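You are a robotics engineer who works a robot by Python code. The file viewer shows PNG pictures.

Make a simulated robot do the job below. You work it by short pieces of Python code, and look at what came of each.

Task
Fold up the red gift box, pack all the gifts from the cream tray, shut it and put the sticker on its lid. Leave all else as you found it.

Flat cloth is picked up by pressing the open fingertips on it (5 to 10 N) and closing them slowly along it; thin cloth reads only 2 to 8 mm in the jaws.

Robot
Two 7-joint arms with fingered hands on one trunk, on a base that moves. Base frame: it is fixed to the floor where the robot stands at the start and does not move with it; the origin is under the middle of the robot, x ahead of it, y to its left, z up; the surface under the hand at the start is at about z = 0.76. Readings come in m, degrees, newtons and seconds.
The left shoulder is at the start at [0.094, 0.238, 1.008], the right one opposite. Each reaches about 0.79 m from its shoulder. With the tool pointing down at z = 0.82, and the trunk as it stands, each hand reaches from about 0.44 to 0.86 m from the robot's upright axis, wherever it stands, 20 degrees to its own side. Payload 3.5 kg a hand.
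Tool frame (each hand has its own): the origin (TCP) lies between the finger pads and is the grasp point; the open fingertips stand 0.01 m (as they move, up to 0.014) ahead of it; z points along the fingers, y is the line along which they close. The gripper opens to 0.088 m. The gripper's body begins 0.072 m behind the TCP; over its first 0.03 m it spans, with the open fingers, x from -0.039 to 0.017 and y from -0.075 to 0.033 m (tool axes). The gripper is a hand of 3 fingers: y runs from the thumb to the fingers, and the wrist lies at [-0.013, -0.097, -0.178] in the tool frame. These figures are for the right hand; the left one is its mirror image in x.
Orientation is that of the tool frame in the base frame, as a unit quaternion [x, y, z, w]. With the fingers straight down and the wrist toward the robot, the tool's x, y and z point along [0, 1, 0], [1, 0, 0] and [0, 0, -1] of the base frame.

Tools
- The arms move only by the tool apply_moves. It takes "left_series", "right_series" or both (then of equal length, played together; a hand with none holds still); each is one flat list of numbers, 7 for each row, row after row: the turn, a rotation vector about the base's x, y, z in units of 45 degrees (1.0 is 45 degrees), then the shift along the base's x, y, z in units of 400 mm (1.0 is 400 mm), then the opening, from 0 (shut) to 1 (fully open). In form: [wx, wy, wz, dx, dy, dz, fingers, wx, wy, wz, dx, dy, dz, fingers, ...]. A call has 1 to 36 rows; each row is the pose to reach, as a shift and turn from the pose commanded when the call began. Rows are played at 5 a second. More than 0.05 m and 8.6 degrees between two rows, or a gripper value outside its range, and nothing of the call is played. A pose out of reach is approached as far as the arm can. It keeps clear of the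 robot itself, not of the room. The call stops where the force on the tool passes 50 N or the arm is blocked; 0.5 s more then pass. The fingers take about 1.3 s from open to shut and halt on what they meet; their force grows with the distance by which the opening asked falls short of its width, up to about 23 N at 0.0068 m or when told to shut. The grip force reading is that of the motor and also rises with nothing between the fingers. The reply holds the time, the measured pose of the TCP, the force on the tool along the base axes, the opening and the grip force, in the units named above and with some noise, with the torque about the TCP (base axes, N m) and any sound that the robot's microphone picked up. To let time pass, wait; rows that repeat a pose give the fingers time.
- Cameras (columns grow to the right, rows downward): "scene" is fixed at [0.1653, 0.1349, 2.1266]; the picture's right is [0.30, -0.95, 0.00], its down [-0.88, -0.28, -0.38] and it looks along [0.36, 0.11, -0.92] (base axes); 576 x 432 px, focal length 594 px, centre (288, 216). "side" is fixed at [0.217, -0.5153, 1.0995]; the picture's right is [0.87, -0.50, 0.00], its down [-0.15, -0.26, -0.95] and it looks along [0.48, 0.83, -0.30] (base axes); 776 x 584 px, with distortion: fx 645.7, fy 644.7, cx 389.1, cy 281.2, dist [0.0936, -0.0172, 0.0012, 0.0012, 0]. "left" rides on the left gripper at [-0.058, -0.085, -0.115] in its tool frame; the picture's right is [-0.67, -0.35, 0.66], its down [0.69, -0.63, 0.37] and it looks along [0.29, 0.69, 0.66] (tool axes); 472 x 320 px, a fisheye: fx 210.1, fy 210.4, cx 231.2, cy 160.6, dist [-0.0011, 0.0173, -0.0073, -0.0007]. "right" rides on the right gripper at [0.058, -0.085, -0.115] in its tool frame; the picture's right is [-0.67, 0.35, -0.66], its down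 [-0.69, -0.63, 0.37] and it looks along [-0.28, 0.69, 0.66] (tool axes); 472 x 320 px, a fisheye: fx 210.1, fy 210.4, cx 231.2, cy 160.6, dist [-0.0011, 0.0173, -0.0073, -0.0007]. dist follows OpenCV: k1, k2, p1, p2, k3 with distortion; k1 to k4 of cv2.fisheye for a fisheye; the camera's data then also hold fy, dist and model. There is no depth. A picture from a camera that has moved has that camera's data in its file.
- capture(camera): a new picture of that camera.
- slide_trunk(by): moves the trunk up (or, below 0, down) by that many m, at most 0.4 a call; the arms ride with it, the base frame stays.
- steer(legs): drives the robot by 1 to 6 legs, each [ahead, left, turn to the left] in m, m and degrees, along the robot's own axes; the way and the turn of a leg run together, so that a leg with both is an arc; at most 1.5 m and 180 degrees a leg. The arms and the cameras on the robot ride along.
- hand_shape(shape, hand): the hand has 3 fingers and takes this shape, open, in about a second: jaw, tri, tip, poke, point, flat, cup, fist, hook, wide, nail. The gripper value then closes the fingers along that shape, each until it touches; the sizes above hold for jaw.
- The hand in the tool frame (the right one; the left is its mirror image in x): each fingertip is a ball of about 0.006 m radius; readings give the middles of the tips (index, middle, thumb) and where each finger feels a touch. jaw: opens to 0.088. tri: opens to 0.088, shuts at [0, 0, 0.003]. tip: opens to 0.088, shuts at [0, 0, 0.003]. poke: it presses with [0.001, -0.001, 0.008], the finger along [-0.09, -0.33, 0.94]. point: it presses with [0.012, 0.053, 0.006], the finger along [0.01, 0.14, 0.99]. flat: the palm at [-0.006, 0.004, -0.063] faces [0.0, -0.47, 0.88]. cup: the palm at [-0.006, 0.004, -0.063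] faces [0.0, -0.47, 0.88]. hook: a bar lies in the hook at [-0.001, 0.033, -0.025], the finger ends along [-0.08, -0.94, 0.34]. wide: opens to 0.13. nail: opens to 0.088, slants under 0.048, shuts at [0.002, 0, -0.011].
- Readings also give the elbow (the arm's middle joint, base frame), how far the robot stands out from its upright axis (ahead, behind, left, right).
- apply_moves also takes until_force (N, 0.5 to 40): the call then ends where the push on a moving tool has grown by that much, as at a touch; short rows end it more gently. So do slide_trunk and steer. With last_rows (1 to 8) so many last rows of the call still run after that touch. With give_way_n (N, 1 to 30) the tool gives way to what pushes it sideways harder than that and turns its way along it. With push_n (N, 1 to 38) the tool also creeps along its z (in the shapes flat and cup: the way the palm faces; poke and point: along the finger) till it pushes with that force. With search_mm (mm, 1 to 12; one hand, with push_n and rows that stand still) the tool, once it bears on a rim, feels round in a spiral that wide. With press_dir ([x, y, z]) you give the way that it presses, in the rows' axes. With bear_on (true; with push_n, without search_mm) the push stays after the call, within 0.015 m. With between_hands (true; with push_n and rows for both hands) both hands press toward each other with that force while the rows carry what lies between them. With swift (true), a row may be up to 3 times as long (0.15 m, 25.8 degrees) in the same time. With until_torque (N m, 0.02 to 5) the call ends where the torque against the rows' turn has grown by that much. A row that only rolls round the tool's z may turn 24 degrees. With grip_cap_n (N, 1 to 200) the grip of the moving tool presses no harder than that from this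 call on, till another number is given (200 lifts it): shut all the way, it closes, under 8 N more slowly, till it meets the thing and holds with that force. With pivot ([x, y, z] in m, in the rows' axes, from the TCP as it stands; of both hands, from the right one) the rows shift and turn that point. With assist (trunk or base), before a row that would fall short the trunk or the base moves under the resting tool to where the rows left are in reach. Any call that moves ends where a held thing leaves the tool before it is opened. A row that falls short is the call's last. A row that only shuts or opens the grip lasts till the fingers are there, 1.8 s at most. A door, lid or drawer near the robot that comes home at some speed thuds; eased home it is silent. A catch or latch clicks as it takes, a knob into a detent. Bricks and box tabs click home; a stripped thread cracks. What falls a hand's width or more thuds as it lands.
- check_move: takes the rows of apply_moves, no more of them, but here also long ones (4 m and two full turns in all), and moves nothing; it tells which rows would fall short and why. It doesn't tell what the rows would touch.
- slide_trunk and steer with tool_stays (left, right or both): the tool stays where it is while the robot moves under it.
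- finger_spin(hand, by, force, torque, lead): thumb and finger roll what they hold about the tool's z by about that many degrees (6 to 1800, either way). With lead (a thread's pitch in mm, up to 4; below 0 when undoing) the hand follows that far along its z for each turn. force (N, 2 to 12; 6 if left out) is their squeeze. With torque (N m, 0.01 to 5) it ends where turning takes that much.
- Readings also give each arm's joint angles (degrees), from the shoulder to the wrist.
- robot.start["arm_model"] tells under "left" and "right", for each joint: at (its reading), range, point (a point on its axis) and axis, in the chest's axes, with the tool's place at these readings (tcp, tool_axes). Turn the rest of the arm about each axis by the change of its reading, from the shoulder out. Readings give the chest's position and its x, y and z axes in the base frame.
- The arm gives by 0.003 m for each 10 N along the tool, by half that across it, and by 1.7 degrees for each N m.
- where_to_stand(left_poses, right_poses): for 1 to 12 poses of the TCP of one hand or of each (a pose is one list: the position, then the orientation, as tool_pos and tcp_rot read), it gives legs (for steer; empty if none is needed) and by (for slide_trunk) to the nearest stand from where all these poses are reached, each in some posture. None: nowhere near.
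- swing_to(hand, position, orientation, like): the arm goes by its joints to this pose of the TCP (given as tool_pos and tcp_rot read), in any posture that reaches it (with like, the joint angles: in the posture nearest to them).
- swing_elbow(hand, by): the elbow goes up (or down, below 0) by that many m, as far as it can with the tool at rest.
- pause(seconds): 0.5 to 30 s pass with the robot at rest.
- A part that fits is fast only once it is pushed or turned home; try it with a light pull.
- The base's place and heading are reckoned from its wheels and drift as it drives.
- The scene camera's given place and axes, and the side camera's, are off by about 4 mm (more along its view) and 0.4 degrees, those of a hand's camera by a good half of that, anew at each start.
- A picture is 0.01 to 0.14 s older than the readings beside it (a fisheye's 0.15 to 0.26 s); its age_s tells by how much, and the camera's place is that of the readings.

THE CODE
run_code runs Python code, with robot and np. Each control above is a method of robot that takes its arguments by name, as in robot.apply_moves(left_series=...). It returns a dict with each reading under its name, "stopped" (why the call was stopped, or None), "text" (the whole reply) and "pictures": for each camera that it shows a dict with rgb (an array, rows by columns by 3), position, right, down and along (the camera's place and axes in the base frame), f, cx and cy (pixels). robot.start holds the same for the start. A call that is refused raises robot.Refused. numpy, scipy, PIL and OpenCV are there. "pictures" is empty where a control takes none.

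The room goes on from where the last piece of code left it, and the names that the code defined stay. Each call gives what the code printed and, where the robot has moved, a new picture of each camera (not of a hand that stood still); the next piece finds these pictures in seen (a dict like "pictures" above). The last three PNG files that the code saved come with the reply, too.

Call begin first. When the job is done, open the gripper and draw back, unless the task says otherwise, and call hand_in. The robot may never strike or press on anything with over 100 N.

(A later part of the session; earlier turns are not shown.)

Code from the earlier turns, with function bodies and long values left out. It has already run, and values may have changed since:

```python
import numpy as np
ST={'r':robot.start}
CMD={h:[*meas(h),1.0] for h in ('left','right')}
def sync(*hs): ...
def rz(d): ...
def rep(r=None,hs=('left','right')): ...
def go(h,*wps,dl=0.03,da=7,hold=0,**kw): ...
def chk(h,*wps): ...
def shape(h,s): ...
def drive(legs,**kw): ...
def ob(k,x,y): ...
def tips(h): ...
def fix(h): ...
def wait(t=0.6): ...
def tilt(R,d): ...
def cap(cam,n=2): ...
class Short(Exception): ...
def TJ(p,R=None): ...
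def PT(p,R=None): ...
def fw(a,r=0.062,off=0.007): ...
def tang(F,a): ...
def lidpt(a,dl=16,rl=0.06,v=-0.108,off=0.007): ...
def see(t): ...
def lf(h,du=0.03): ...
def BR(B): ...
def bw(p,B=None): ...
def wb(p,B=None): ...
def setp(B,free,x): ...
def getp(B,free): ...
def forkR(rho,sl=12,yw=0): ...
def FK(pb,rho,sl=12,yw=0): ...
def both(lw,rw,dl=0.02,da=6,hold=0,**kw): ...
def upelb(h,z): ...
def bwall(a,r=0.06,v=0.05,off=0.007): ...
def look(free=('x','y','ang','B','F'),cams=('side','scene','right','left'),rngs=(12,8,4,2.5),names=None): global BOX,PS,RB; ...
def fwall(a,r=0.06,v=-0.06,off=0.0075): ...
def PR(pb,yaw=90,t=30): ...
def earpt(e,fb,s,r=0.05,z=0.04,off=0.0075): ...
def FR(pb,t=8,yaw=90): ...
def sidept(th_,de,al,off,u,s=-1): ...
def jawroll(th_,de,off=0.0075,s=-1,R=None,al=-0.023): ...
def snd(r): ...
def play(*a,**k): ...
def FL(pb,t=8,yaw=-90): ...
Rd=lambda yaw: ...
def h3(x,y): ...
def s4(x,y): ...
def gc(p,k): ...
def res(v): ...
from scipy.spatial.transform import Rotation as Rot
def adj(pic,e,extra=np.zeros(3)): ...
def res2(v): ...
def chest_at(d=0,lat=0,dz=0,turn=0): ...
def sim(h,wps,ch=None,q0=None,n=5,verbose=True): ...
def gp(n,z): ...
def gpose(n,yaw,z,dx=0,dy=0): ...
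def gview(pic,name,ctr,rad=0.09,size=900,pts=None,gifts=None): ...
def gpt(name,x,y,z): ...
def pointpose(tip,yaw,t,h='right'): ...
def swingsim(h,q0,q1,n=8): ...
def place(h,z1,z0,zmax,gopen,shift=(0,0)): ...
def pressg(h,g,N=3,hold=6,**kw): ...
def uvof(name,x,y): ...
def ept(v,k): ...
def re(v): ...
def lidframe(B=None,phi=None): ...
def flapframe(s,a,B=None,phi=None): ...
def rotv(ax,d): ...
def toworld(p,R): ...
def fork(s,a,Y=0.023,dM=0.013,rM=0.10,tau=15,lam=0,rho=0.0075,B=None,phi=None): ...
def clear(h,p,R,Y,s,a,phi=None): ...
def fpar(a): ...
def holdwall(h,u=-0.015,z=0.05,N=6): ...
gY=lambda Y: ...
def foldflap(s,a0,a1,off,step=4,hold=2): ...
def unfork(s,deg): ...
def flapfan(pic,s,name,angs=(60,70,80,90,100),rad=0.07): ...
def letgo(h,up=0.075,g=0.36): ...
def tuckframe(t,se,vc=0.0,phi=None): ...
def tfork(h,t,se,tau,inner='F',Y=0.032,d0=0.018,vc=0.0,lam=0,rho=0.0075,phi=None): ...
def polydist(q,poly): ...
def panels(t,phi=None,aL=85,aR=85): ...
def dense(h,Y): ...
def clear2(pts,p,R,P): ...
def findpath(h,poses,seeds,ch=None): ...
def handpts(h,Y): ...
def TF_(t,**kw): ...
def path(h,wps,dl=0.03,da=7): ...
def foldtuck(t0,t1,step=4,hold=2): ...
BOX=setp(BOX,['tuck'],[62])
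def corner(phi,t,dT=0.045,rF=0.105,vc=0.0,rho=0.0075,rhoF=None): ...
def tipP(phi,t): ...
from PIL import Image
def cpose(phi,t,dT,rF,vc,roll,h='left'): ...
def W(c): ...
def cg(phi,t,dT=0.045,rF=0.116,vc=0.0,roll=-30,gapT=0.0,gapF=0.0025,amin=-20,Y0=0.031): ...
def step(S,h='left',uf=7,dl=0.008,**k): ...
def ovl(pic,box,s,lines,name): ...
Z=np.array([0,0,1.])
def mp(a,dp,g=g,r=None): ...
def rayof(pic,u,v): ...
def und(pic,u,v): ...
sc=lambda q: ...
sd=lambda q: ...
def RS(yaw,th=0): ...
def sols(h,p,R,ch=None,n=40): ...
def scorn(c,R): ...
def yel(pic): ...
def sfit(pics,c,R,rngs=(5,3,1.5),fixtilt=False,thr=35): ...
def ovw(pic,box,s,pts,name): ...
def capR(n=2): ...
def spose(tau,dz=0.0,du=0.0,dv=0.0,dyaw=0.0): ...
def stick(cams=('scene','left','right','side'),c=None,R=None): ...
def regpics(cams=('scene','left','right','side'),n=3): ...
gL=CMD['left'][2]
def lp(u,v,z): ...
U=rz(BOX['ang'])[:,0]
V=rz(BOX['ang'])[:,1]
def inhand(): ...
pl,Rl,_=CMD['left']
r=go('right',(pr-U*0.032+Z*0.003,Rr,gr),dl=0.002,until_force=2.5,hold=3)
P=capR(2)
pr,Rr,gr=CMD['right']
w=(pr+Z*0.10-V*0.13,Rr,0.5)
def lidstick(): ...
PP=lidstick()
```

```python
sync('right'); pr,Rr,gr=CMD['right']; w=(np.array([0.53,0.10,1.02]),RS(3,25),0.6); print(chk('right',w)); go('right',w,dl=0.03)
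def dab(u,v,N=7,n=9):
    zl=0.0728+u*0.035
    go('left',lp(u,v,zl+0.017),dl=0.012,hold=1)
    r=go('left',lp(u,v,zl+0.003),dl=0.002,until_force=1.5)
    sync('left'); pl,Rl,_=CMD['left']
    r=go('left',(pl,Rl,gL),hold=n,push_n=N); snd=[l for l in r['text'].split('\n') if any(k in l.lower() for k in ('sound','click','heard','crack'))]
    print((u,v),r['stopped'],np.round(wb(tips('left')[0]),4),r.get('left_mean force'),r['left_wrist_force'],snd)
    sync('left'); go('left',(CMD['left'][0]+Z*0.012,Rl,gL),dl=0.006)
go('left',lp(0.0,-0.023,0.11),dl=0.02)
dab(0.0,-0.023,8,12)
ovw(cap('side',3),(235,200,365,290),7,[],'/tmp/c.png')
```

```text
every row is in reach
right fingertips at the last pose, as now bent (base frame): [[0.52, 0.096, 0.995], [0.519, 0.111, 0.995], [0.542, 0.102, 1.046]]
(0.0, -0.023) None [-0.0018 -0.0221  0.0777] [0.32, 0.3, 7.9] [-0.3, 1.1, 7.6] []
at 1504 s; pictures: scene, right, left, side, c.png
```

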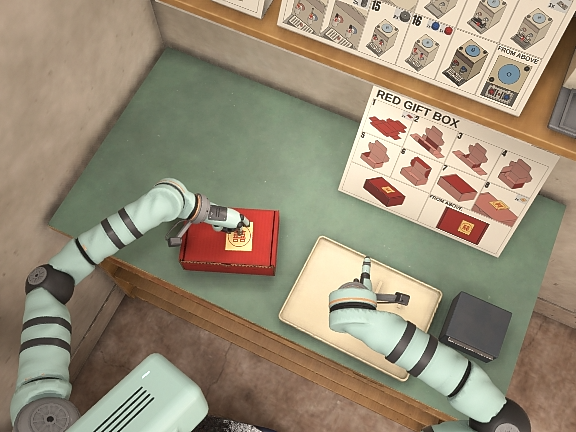

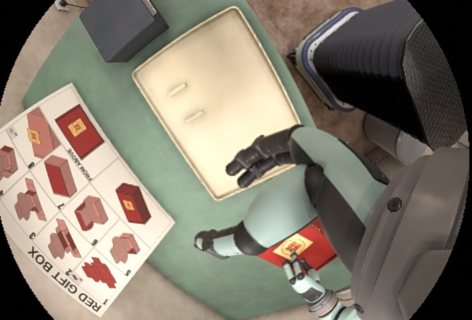

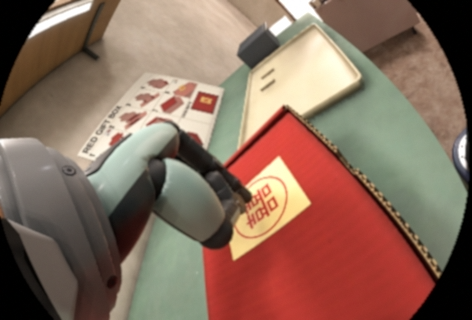

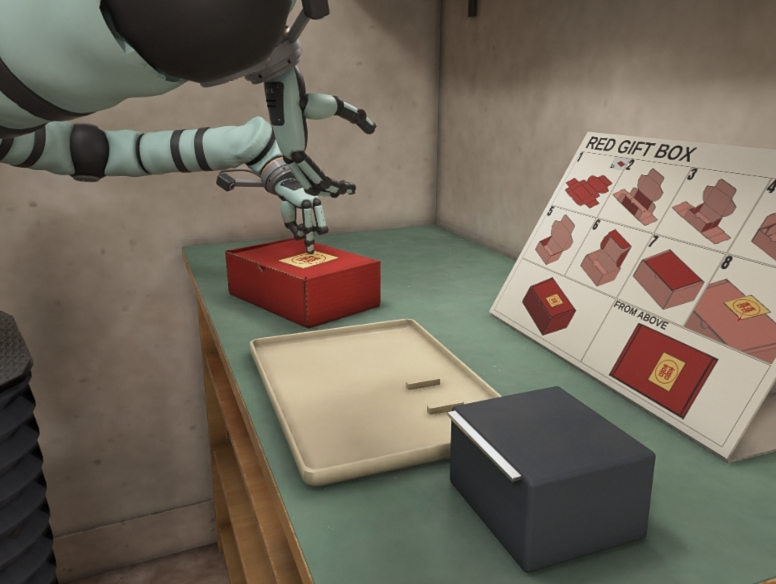

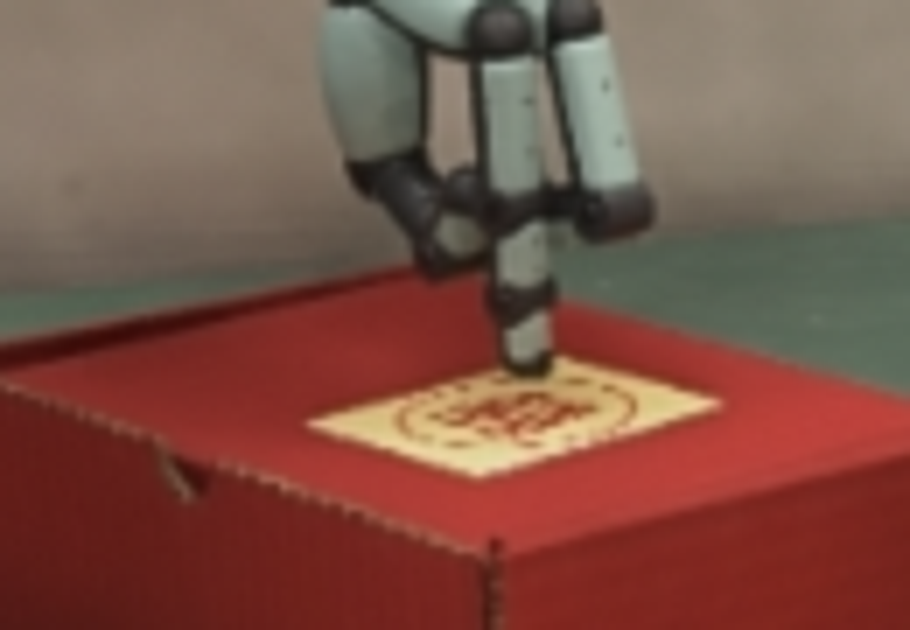

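```python
for du,dv in [(0.024,-0.019),(0.0,-0.019),(-0.023,-0.019),(-0.023,0.0),(-0.023,0.019),(0.0,0.019),(0.024,0.019),(0.024,0.0)]:
    dab(du,-0.023+dv,7,9)
go('left',lp(0.02,-0.02,0.11),dl=0.01); go('left',lp(0.02,0.08,0.16),dl=0.02,hold=2)
PP=lidstick()
ovw(PP['scene'],(170,190,290,290),8,[],'/tmp/a.png'); ovw(PP['side'],(210,200,400,335),5,[],'/tmp/c.png')
```

```text
(0.024, -0.041999999999999996) None [ 0.0274 -0.0407  0.0786] [0.47, 0.08, 6.31] [0.8, -1.4, 6.7] []
(0.0, -0.041999999999999996) None [-0.0015 -0.0392  0.0775] [-0.14, 0.17, 6.69] [0.2, -0.8, 7.1] []
(-0.023, -0.041999999999999996) None [-0.0231 -0.0386  0.0777] [0.22, 0.35, 6.44] [0.8, 0.0, 5.6] []
(-0.023, -0.023) None [-0.0248 -0.0213  0.0772] [0.09, -0.17, 6.58] [0.5, 0.4, 6.7] []
(-0.023, -0.004) None [-0.0201 -0.0016  0.0779] [-0.98, 0.76, 6.57] [-0.9, 2.3, 9.6] []
(0.0, -0.004) None [-0.0003 -0.0032  0.0791] [0.4, 0.46, 6.56] [0.4, 0.5, 7.3] []
(0.024, -0.004) None [ 0.0269 -0.0038  0.0802] [0.81, 0.33, 6.49] [0.3, -0.4, 6.6] []
(0.024, -0.023) None [ 0.0238 -0.0199  0.0784] [0.07, 0.1, 6.58] [1.0, 0.4, 6.8] []
scene fit {'x': 585.1, 'y': 415.6} n [277] med 0.38
left fit {'x': 583.9, 'y': 414.5} n [163] med 0.3
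right fit {'x': 582.5, 'y': 417.9} n [103] med 0.3
side fit {'x': 585.7, 'y': 414.1} n [232] med 0.4
sticker [0.59   0.392  0.8335] ypr [15.6 -2.8 -0.3] n 221 med 0.29
centre [ 0.0002 -0.0227  0.0725] corners [[-0.0358, 0.0062, 0.0706], [-0.0338, -0.0538, 0.0709], [0.0361, -0.0515, 0.0744], [0.0341, 0.0085, 0.0741]]
at 1553 s; pictures: scene, left, side, a.png, c.png
```

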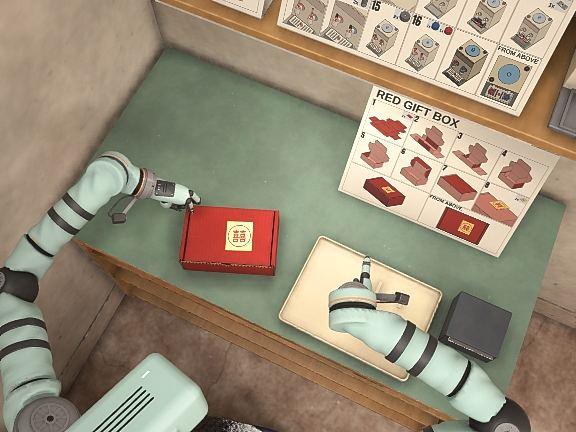

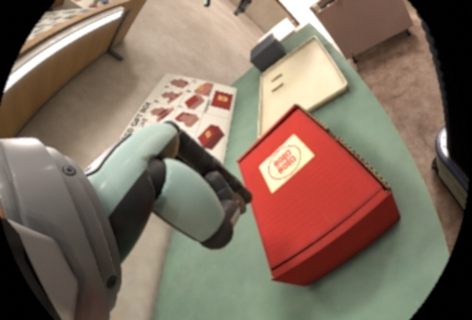

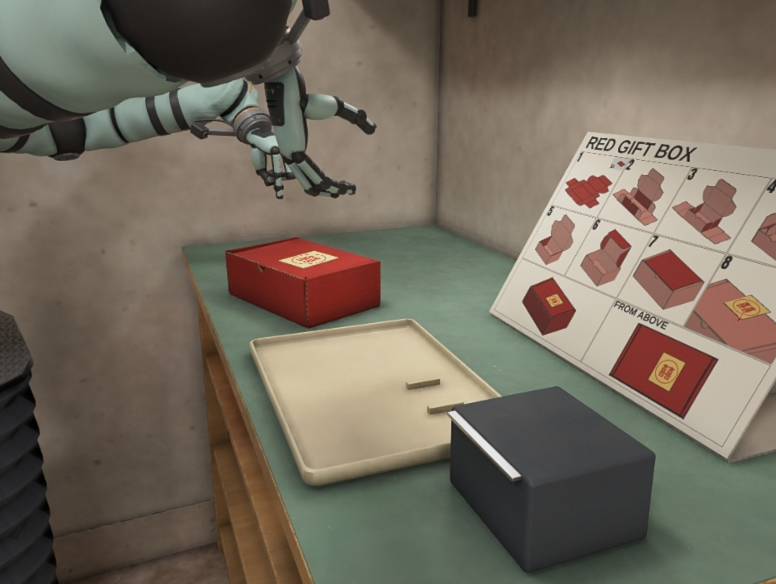

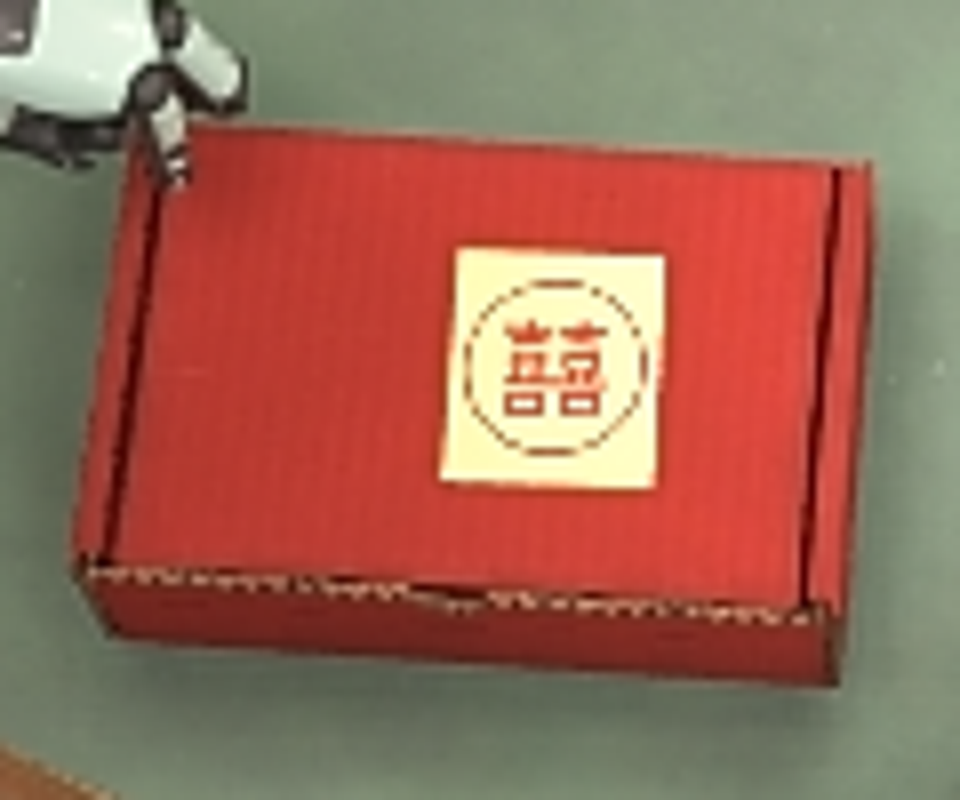

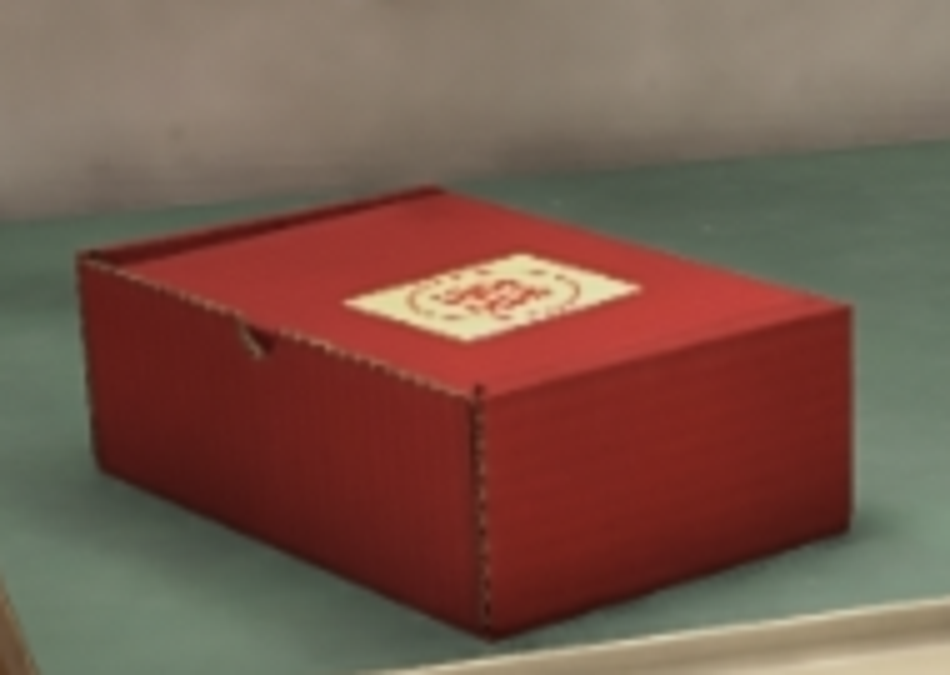

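```python
RL=tilt(Rd(BOX['ang']-88),-33)
print(chk('left',lp(0.0,0.02,0.13),lp(0,-0.023,0.10),lp(0,-0.023,0.078)))
go('left',lp(0.0,0.02,0.13),lp(0,-0.023,0.10),dl=0.015,da=4,hold=1); fix('left')
s0=cap('side',6); c0_=cap('scene',6)
r=go('left',lp(0,-0.023,0.075),dl=0.002,until_force=1.5); sync('left'); pl,Rl,_=CMD['left']
r=go('left',(pl,Rl,gL),hold=10,push_n=13,press_dir=[0,0,-1]); rep(hs=['left'])
sync('left'); pl,Rl,_=CMD['left']
r=go('left',(pl,Rl,gL),hold=10,push_n=3,press_dir=[0,0,-1]); rep(hs=['left'])
s1=cap('side',6); c1_=cap('scene',6)
sync('left'); pl,Rl,_=CMD['left']
r=go('left',(pl+V*0.005,Rl,gL),dl=0.001,hold=3,push_n=3,press_dir=[0,0,-1]); rep(hs=['left'])
sync('left'); go('left',(CMD['left'][0]+Z*0.015,Rl,gL),dl=0.005); go('left',lp(0.02,0.10,0.16),dl=0.02,hold=2)
s2=cap('side',6); c2_=cap('scene',6)
PP=lidstick()
ovw(s0,(210,200,400,335),5,[],'/tmp/a.png'); ovw(s2,(210,200,400,335),5,[],'/tmp/b.png'); ovw(c2_,(170,190,290,290),8,[],'/tmp/c.png')
```

```text
every row is in reach
left fingertips at the last pose, as now bent (base frame): [[0.589, 0.392, 0.835], [0.592, 0.42, 0.87], [0.58, 0.413, 0.865]]
L [0.5885, 0.3945, 0.838] F [0.3, 0.6, 13.4] op 0.0004 g 0.0 elb [0.29, 0.69, 0.92] q [59, 38, -35, 76, 129, -61, -47]
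  | left_mean force: [-0.85, 1.59, 11.41]
  | left_touch: [[-0.002, 0.0021, 0.007], -, -]
  | right_mean force: [0.03, 0.22, -0.01]
  | left joints allow a turn about the tool's z of: [200.0, -30.0]
L [0.5894, 0.3942, 0.8399] F [-0.2, 0.8, 2.3] op 0.0004 g 0.1 elb [0.29, 0.69, 0.92] q [59, 39, -35, 77, 129, -61, -46]
  | left_mean force: [0.24, -0.48, 4.48]
  | left_touch: [[-0.0019, -0.0017, 0.0052], -, -]
  | right_mean force: [0.06, 0.02, 0.02]
  | left joints allow a turn about the tool's z of: [200.0, -30.0]
L [0.5872, 0.4009, 0.8396] F [-0.9, 0.1, 2.1] op 0.0004 g 0.1 elb [0.29, 0.69, 0.92] q [59, 39, -35, 77, 129, -62, -47]
  | left_mean force: [-0.55, -0.32, 2.13]
  | left_touch: [[0.0, 0.0008, 0.0071], -, -]
  | right_mean force: [0.01, -0.11, -0.25]
  | left joints allow a turn about the tool's z of: [200.0, -30.0]
scene fit {'x': 585.1, 'y': 415.6} n [282] med 0.28
left fit {'x': 584.8, 'y': 413.8} n [166] med 0.3
right fit {'x': 582.0, 'y': 420.2} n [104] med 0.34
side fit {'x': 585.7, 'y': 414.1} n [232] med 0.36
sticker [0.5896 0.3907 0.834 ] ypr [15.7 -2.8 -0.1] n 221 med 0.49
centre [-0.0006 -0.0239  0.073 ] corners [[-0.0365, 0.0049, 0.0713], [-0.0344, -0.0551, 0.0714], [0.0354, -0.0526, 0.0748], [0.0333, 0.0074, 0.0747]]
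at 1569 s; pictures: scene, left, side, a.png, b.png, c.png
```

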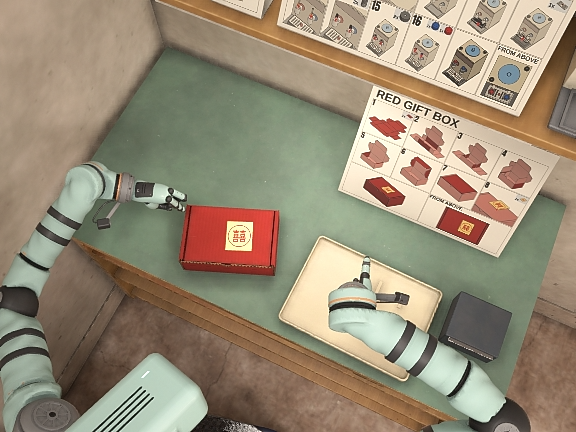

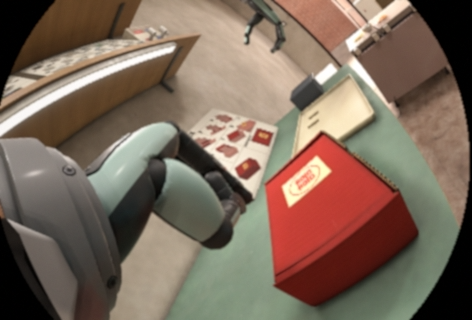

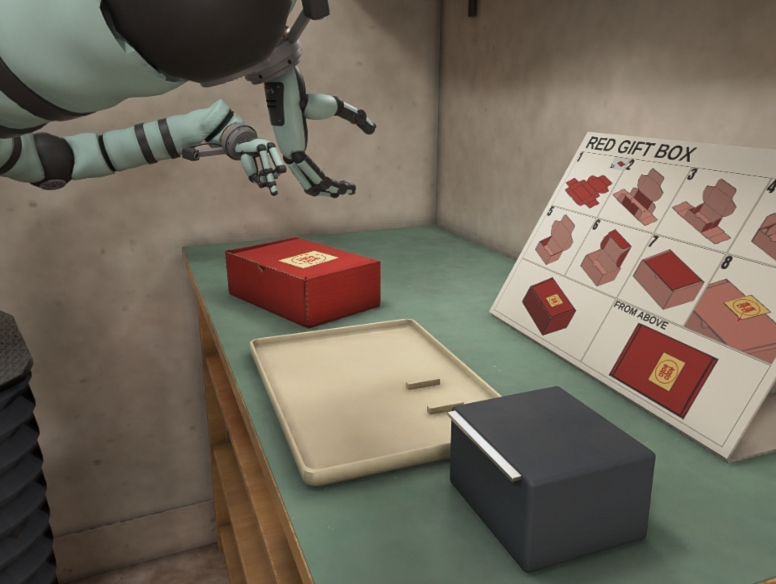

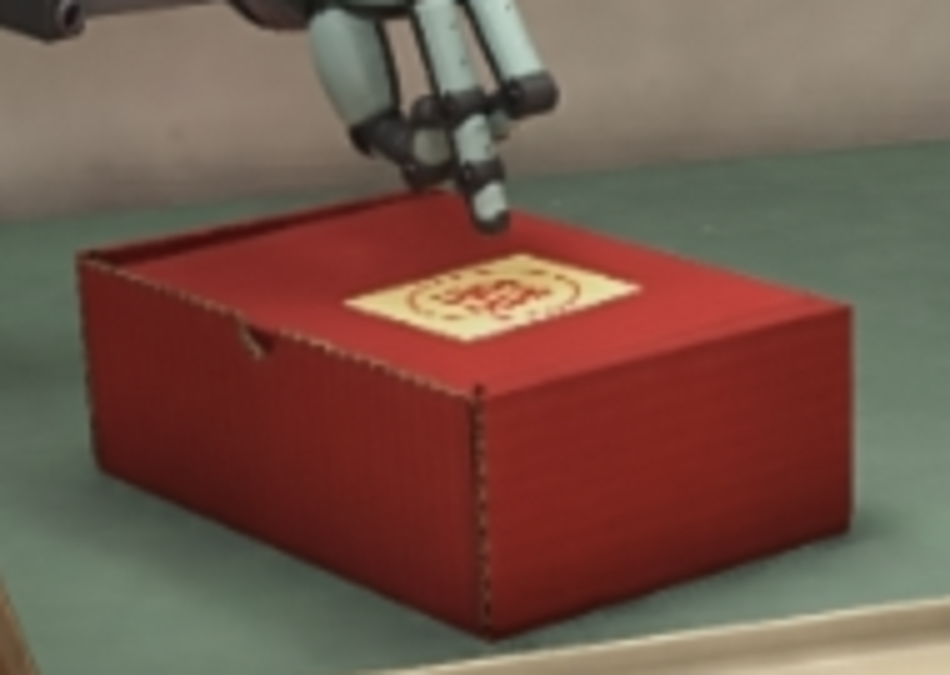

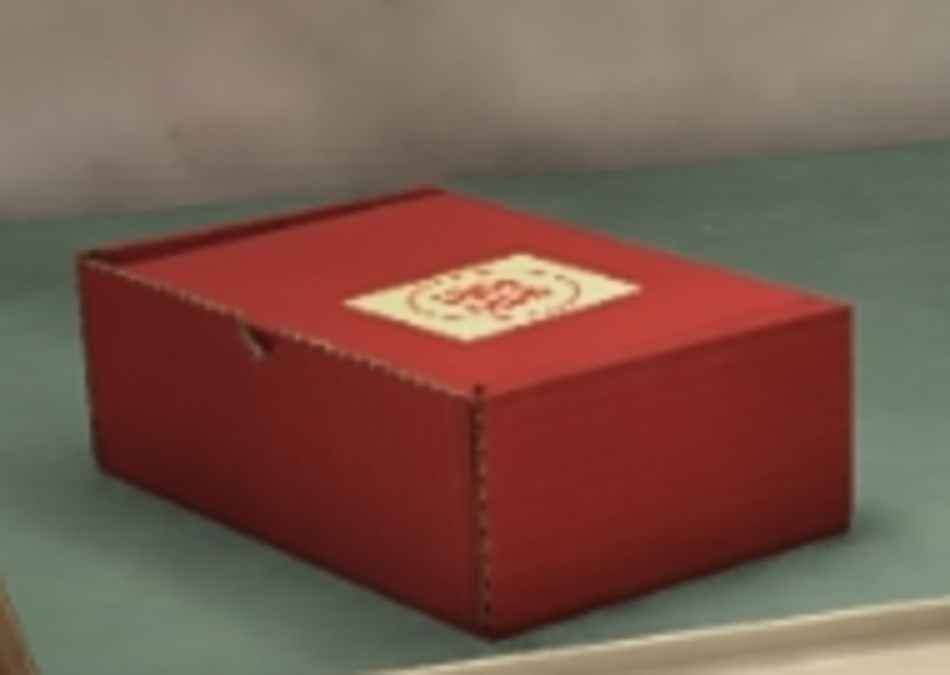

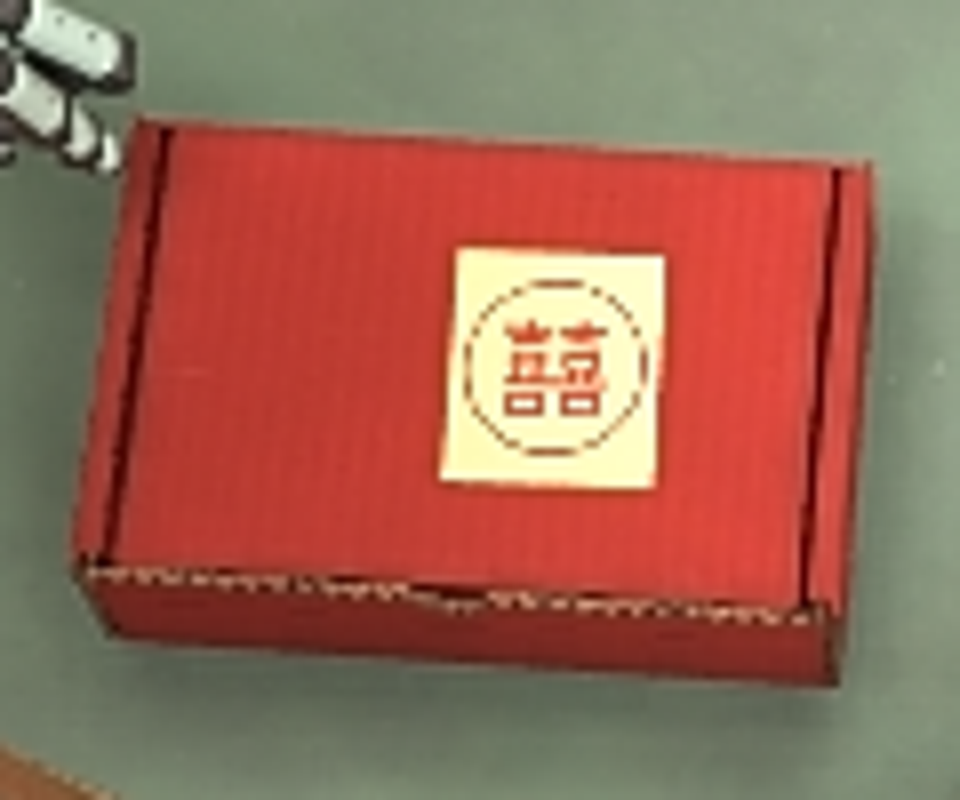

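```python
sync('left','right')
go('left',(bw([-0.03,0.14,0.25]),tilt(Rd(BOX['ang']-70),-20),gL),dl=0.025); shape('left','jaw'); sync('left')
pr,Rr,_=CMD['right']; go('right',(pr+Z*0.02,Rr,1.0),dl=0.02,hold=4)
drive([[-0.09,0,0]]); print(ST['r']['robot x, y, heading'],ST['r']['stopped'])
wait(30); rep(hs=['left','right'])
a=robot.start['pictures']['scene']['rgb'] if 'pictures' in robot.start else robot.start['scene']['rgb']; b=cap('scene',4)['rgb']
Image.fromarray(np.hstack([np.asarray(a).astype(np.uint8),np.asarray(b).astype(np.uint8)])).resize((1728,648),Image.BICUBIC).save('/tmp/a.png')
a=robot.start['pictures']['side']['rgb'] if 'pictures' in robot.start else robot.start['side']['rgb']; sF=cap('side',4); b=sF['rgb']
Image.fromarray(np.hstack([np.asarray(a).astype(np.uint8),np.asarray(b).astype(np.uint8)])).save('/tmp/b.png')
ovw(sF,(210,200,400,335),5,[],'/tmp/c.png')
```

```text
[-0.0938, 0.2846, 5.4] [0.591, 0.249, 0.567, 0.537] None
[-0.0938, 0.2846, 5.4] None
L [0.4358, 0.533, 1.0098] F [0.5, -0.6, -0.3] op 0.0822 g 0.1 elb [0.12, 0.8, 1.06] q [64, 78, -31, 105, 130, -62, -8]
R [0.4398, 0.0959, 1.0426] F [-0.4, 0.7, -1.1] op 0.0857 g 0.0 elb [0.22, -0.17, 1.16] q [98, 83, -56, 127, 121, -108, -75]
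  | left_mean force: [0.04, -0.03, 0.01]
  | right_mean force: [-0.06, 0.0, 0.02]
at 1605 s; pictures: scene, right, left, side, a.png, b.png, c.png
```

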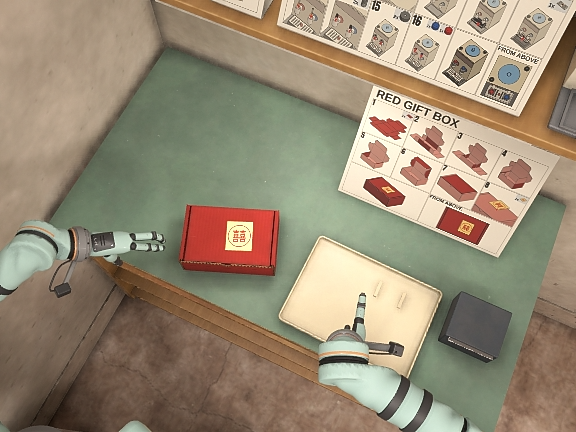

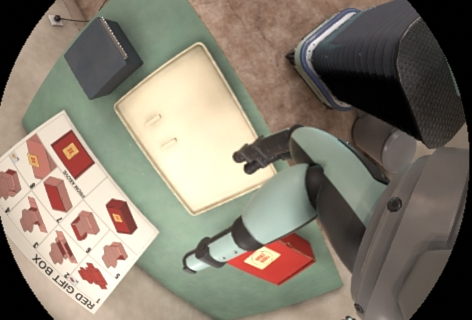

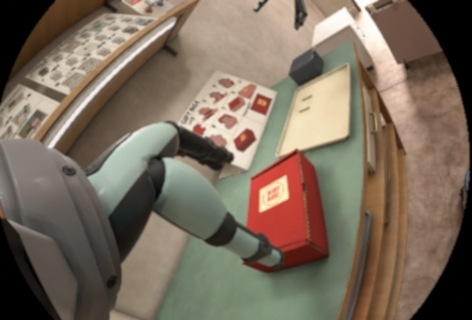

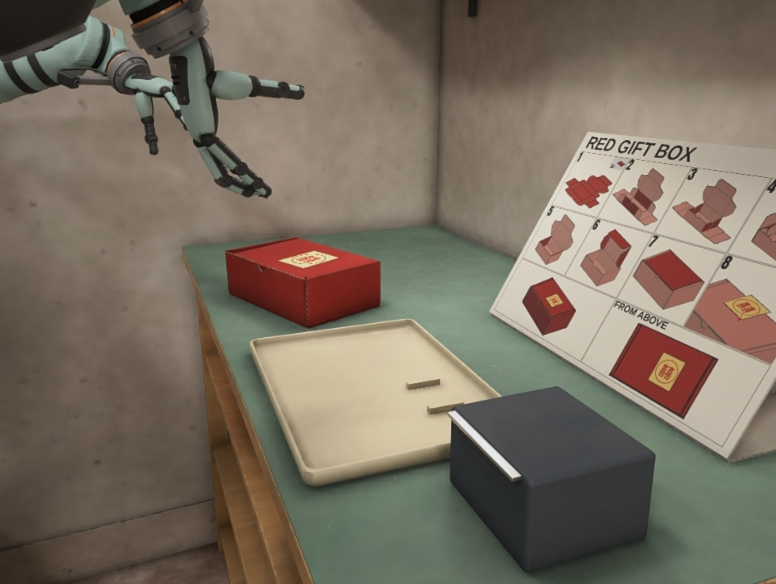

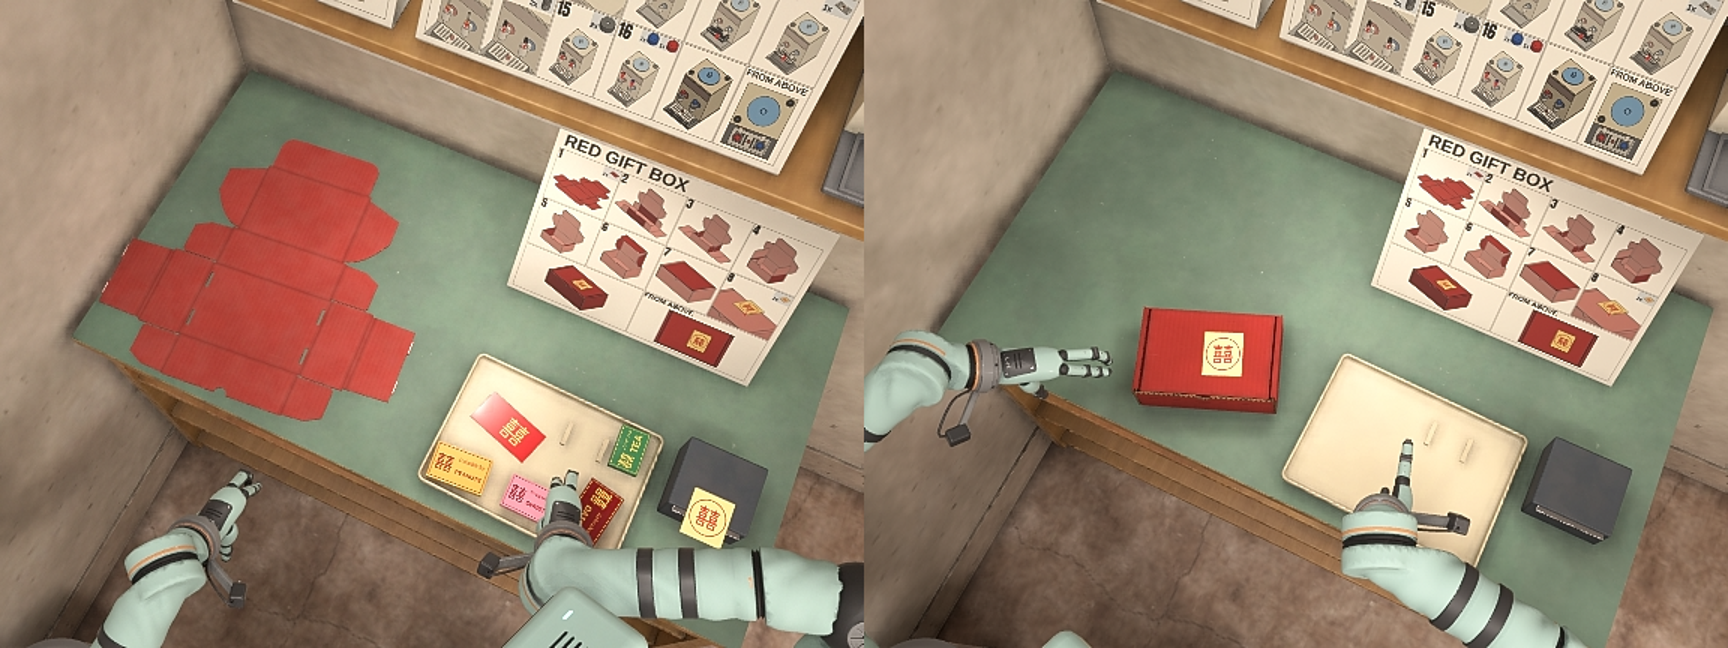

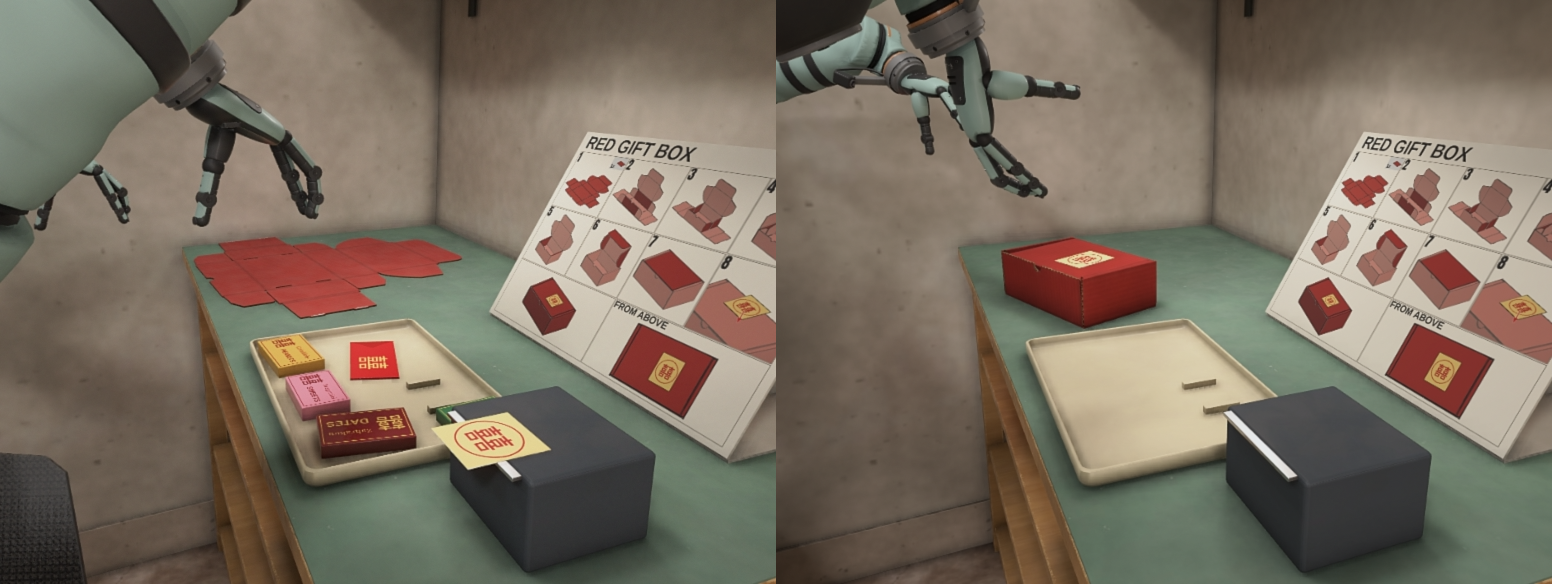

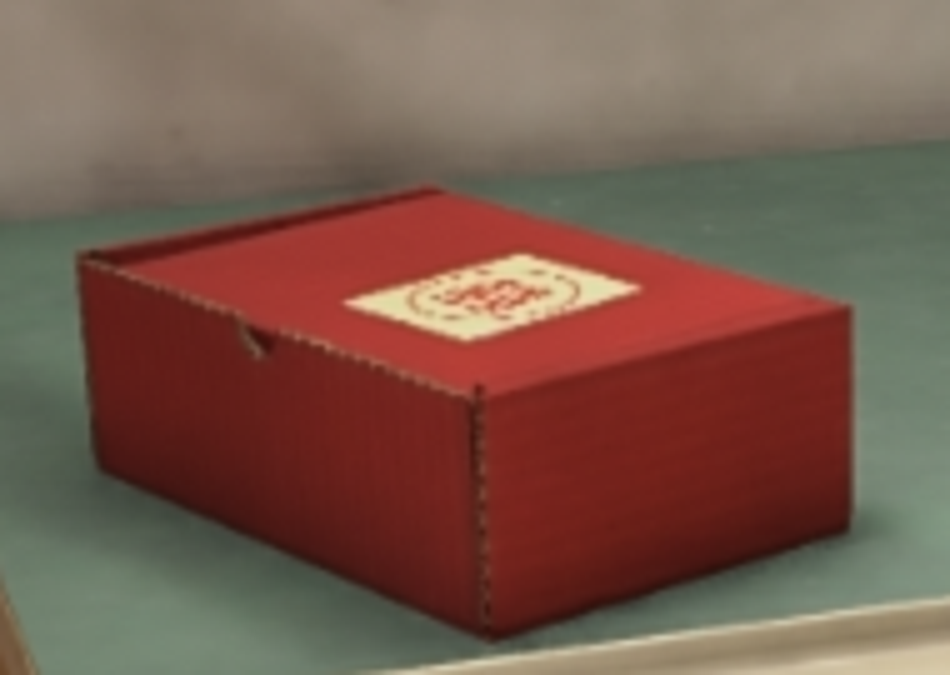

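Request:
hand_in()

```text
Handed in.
```

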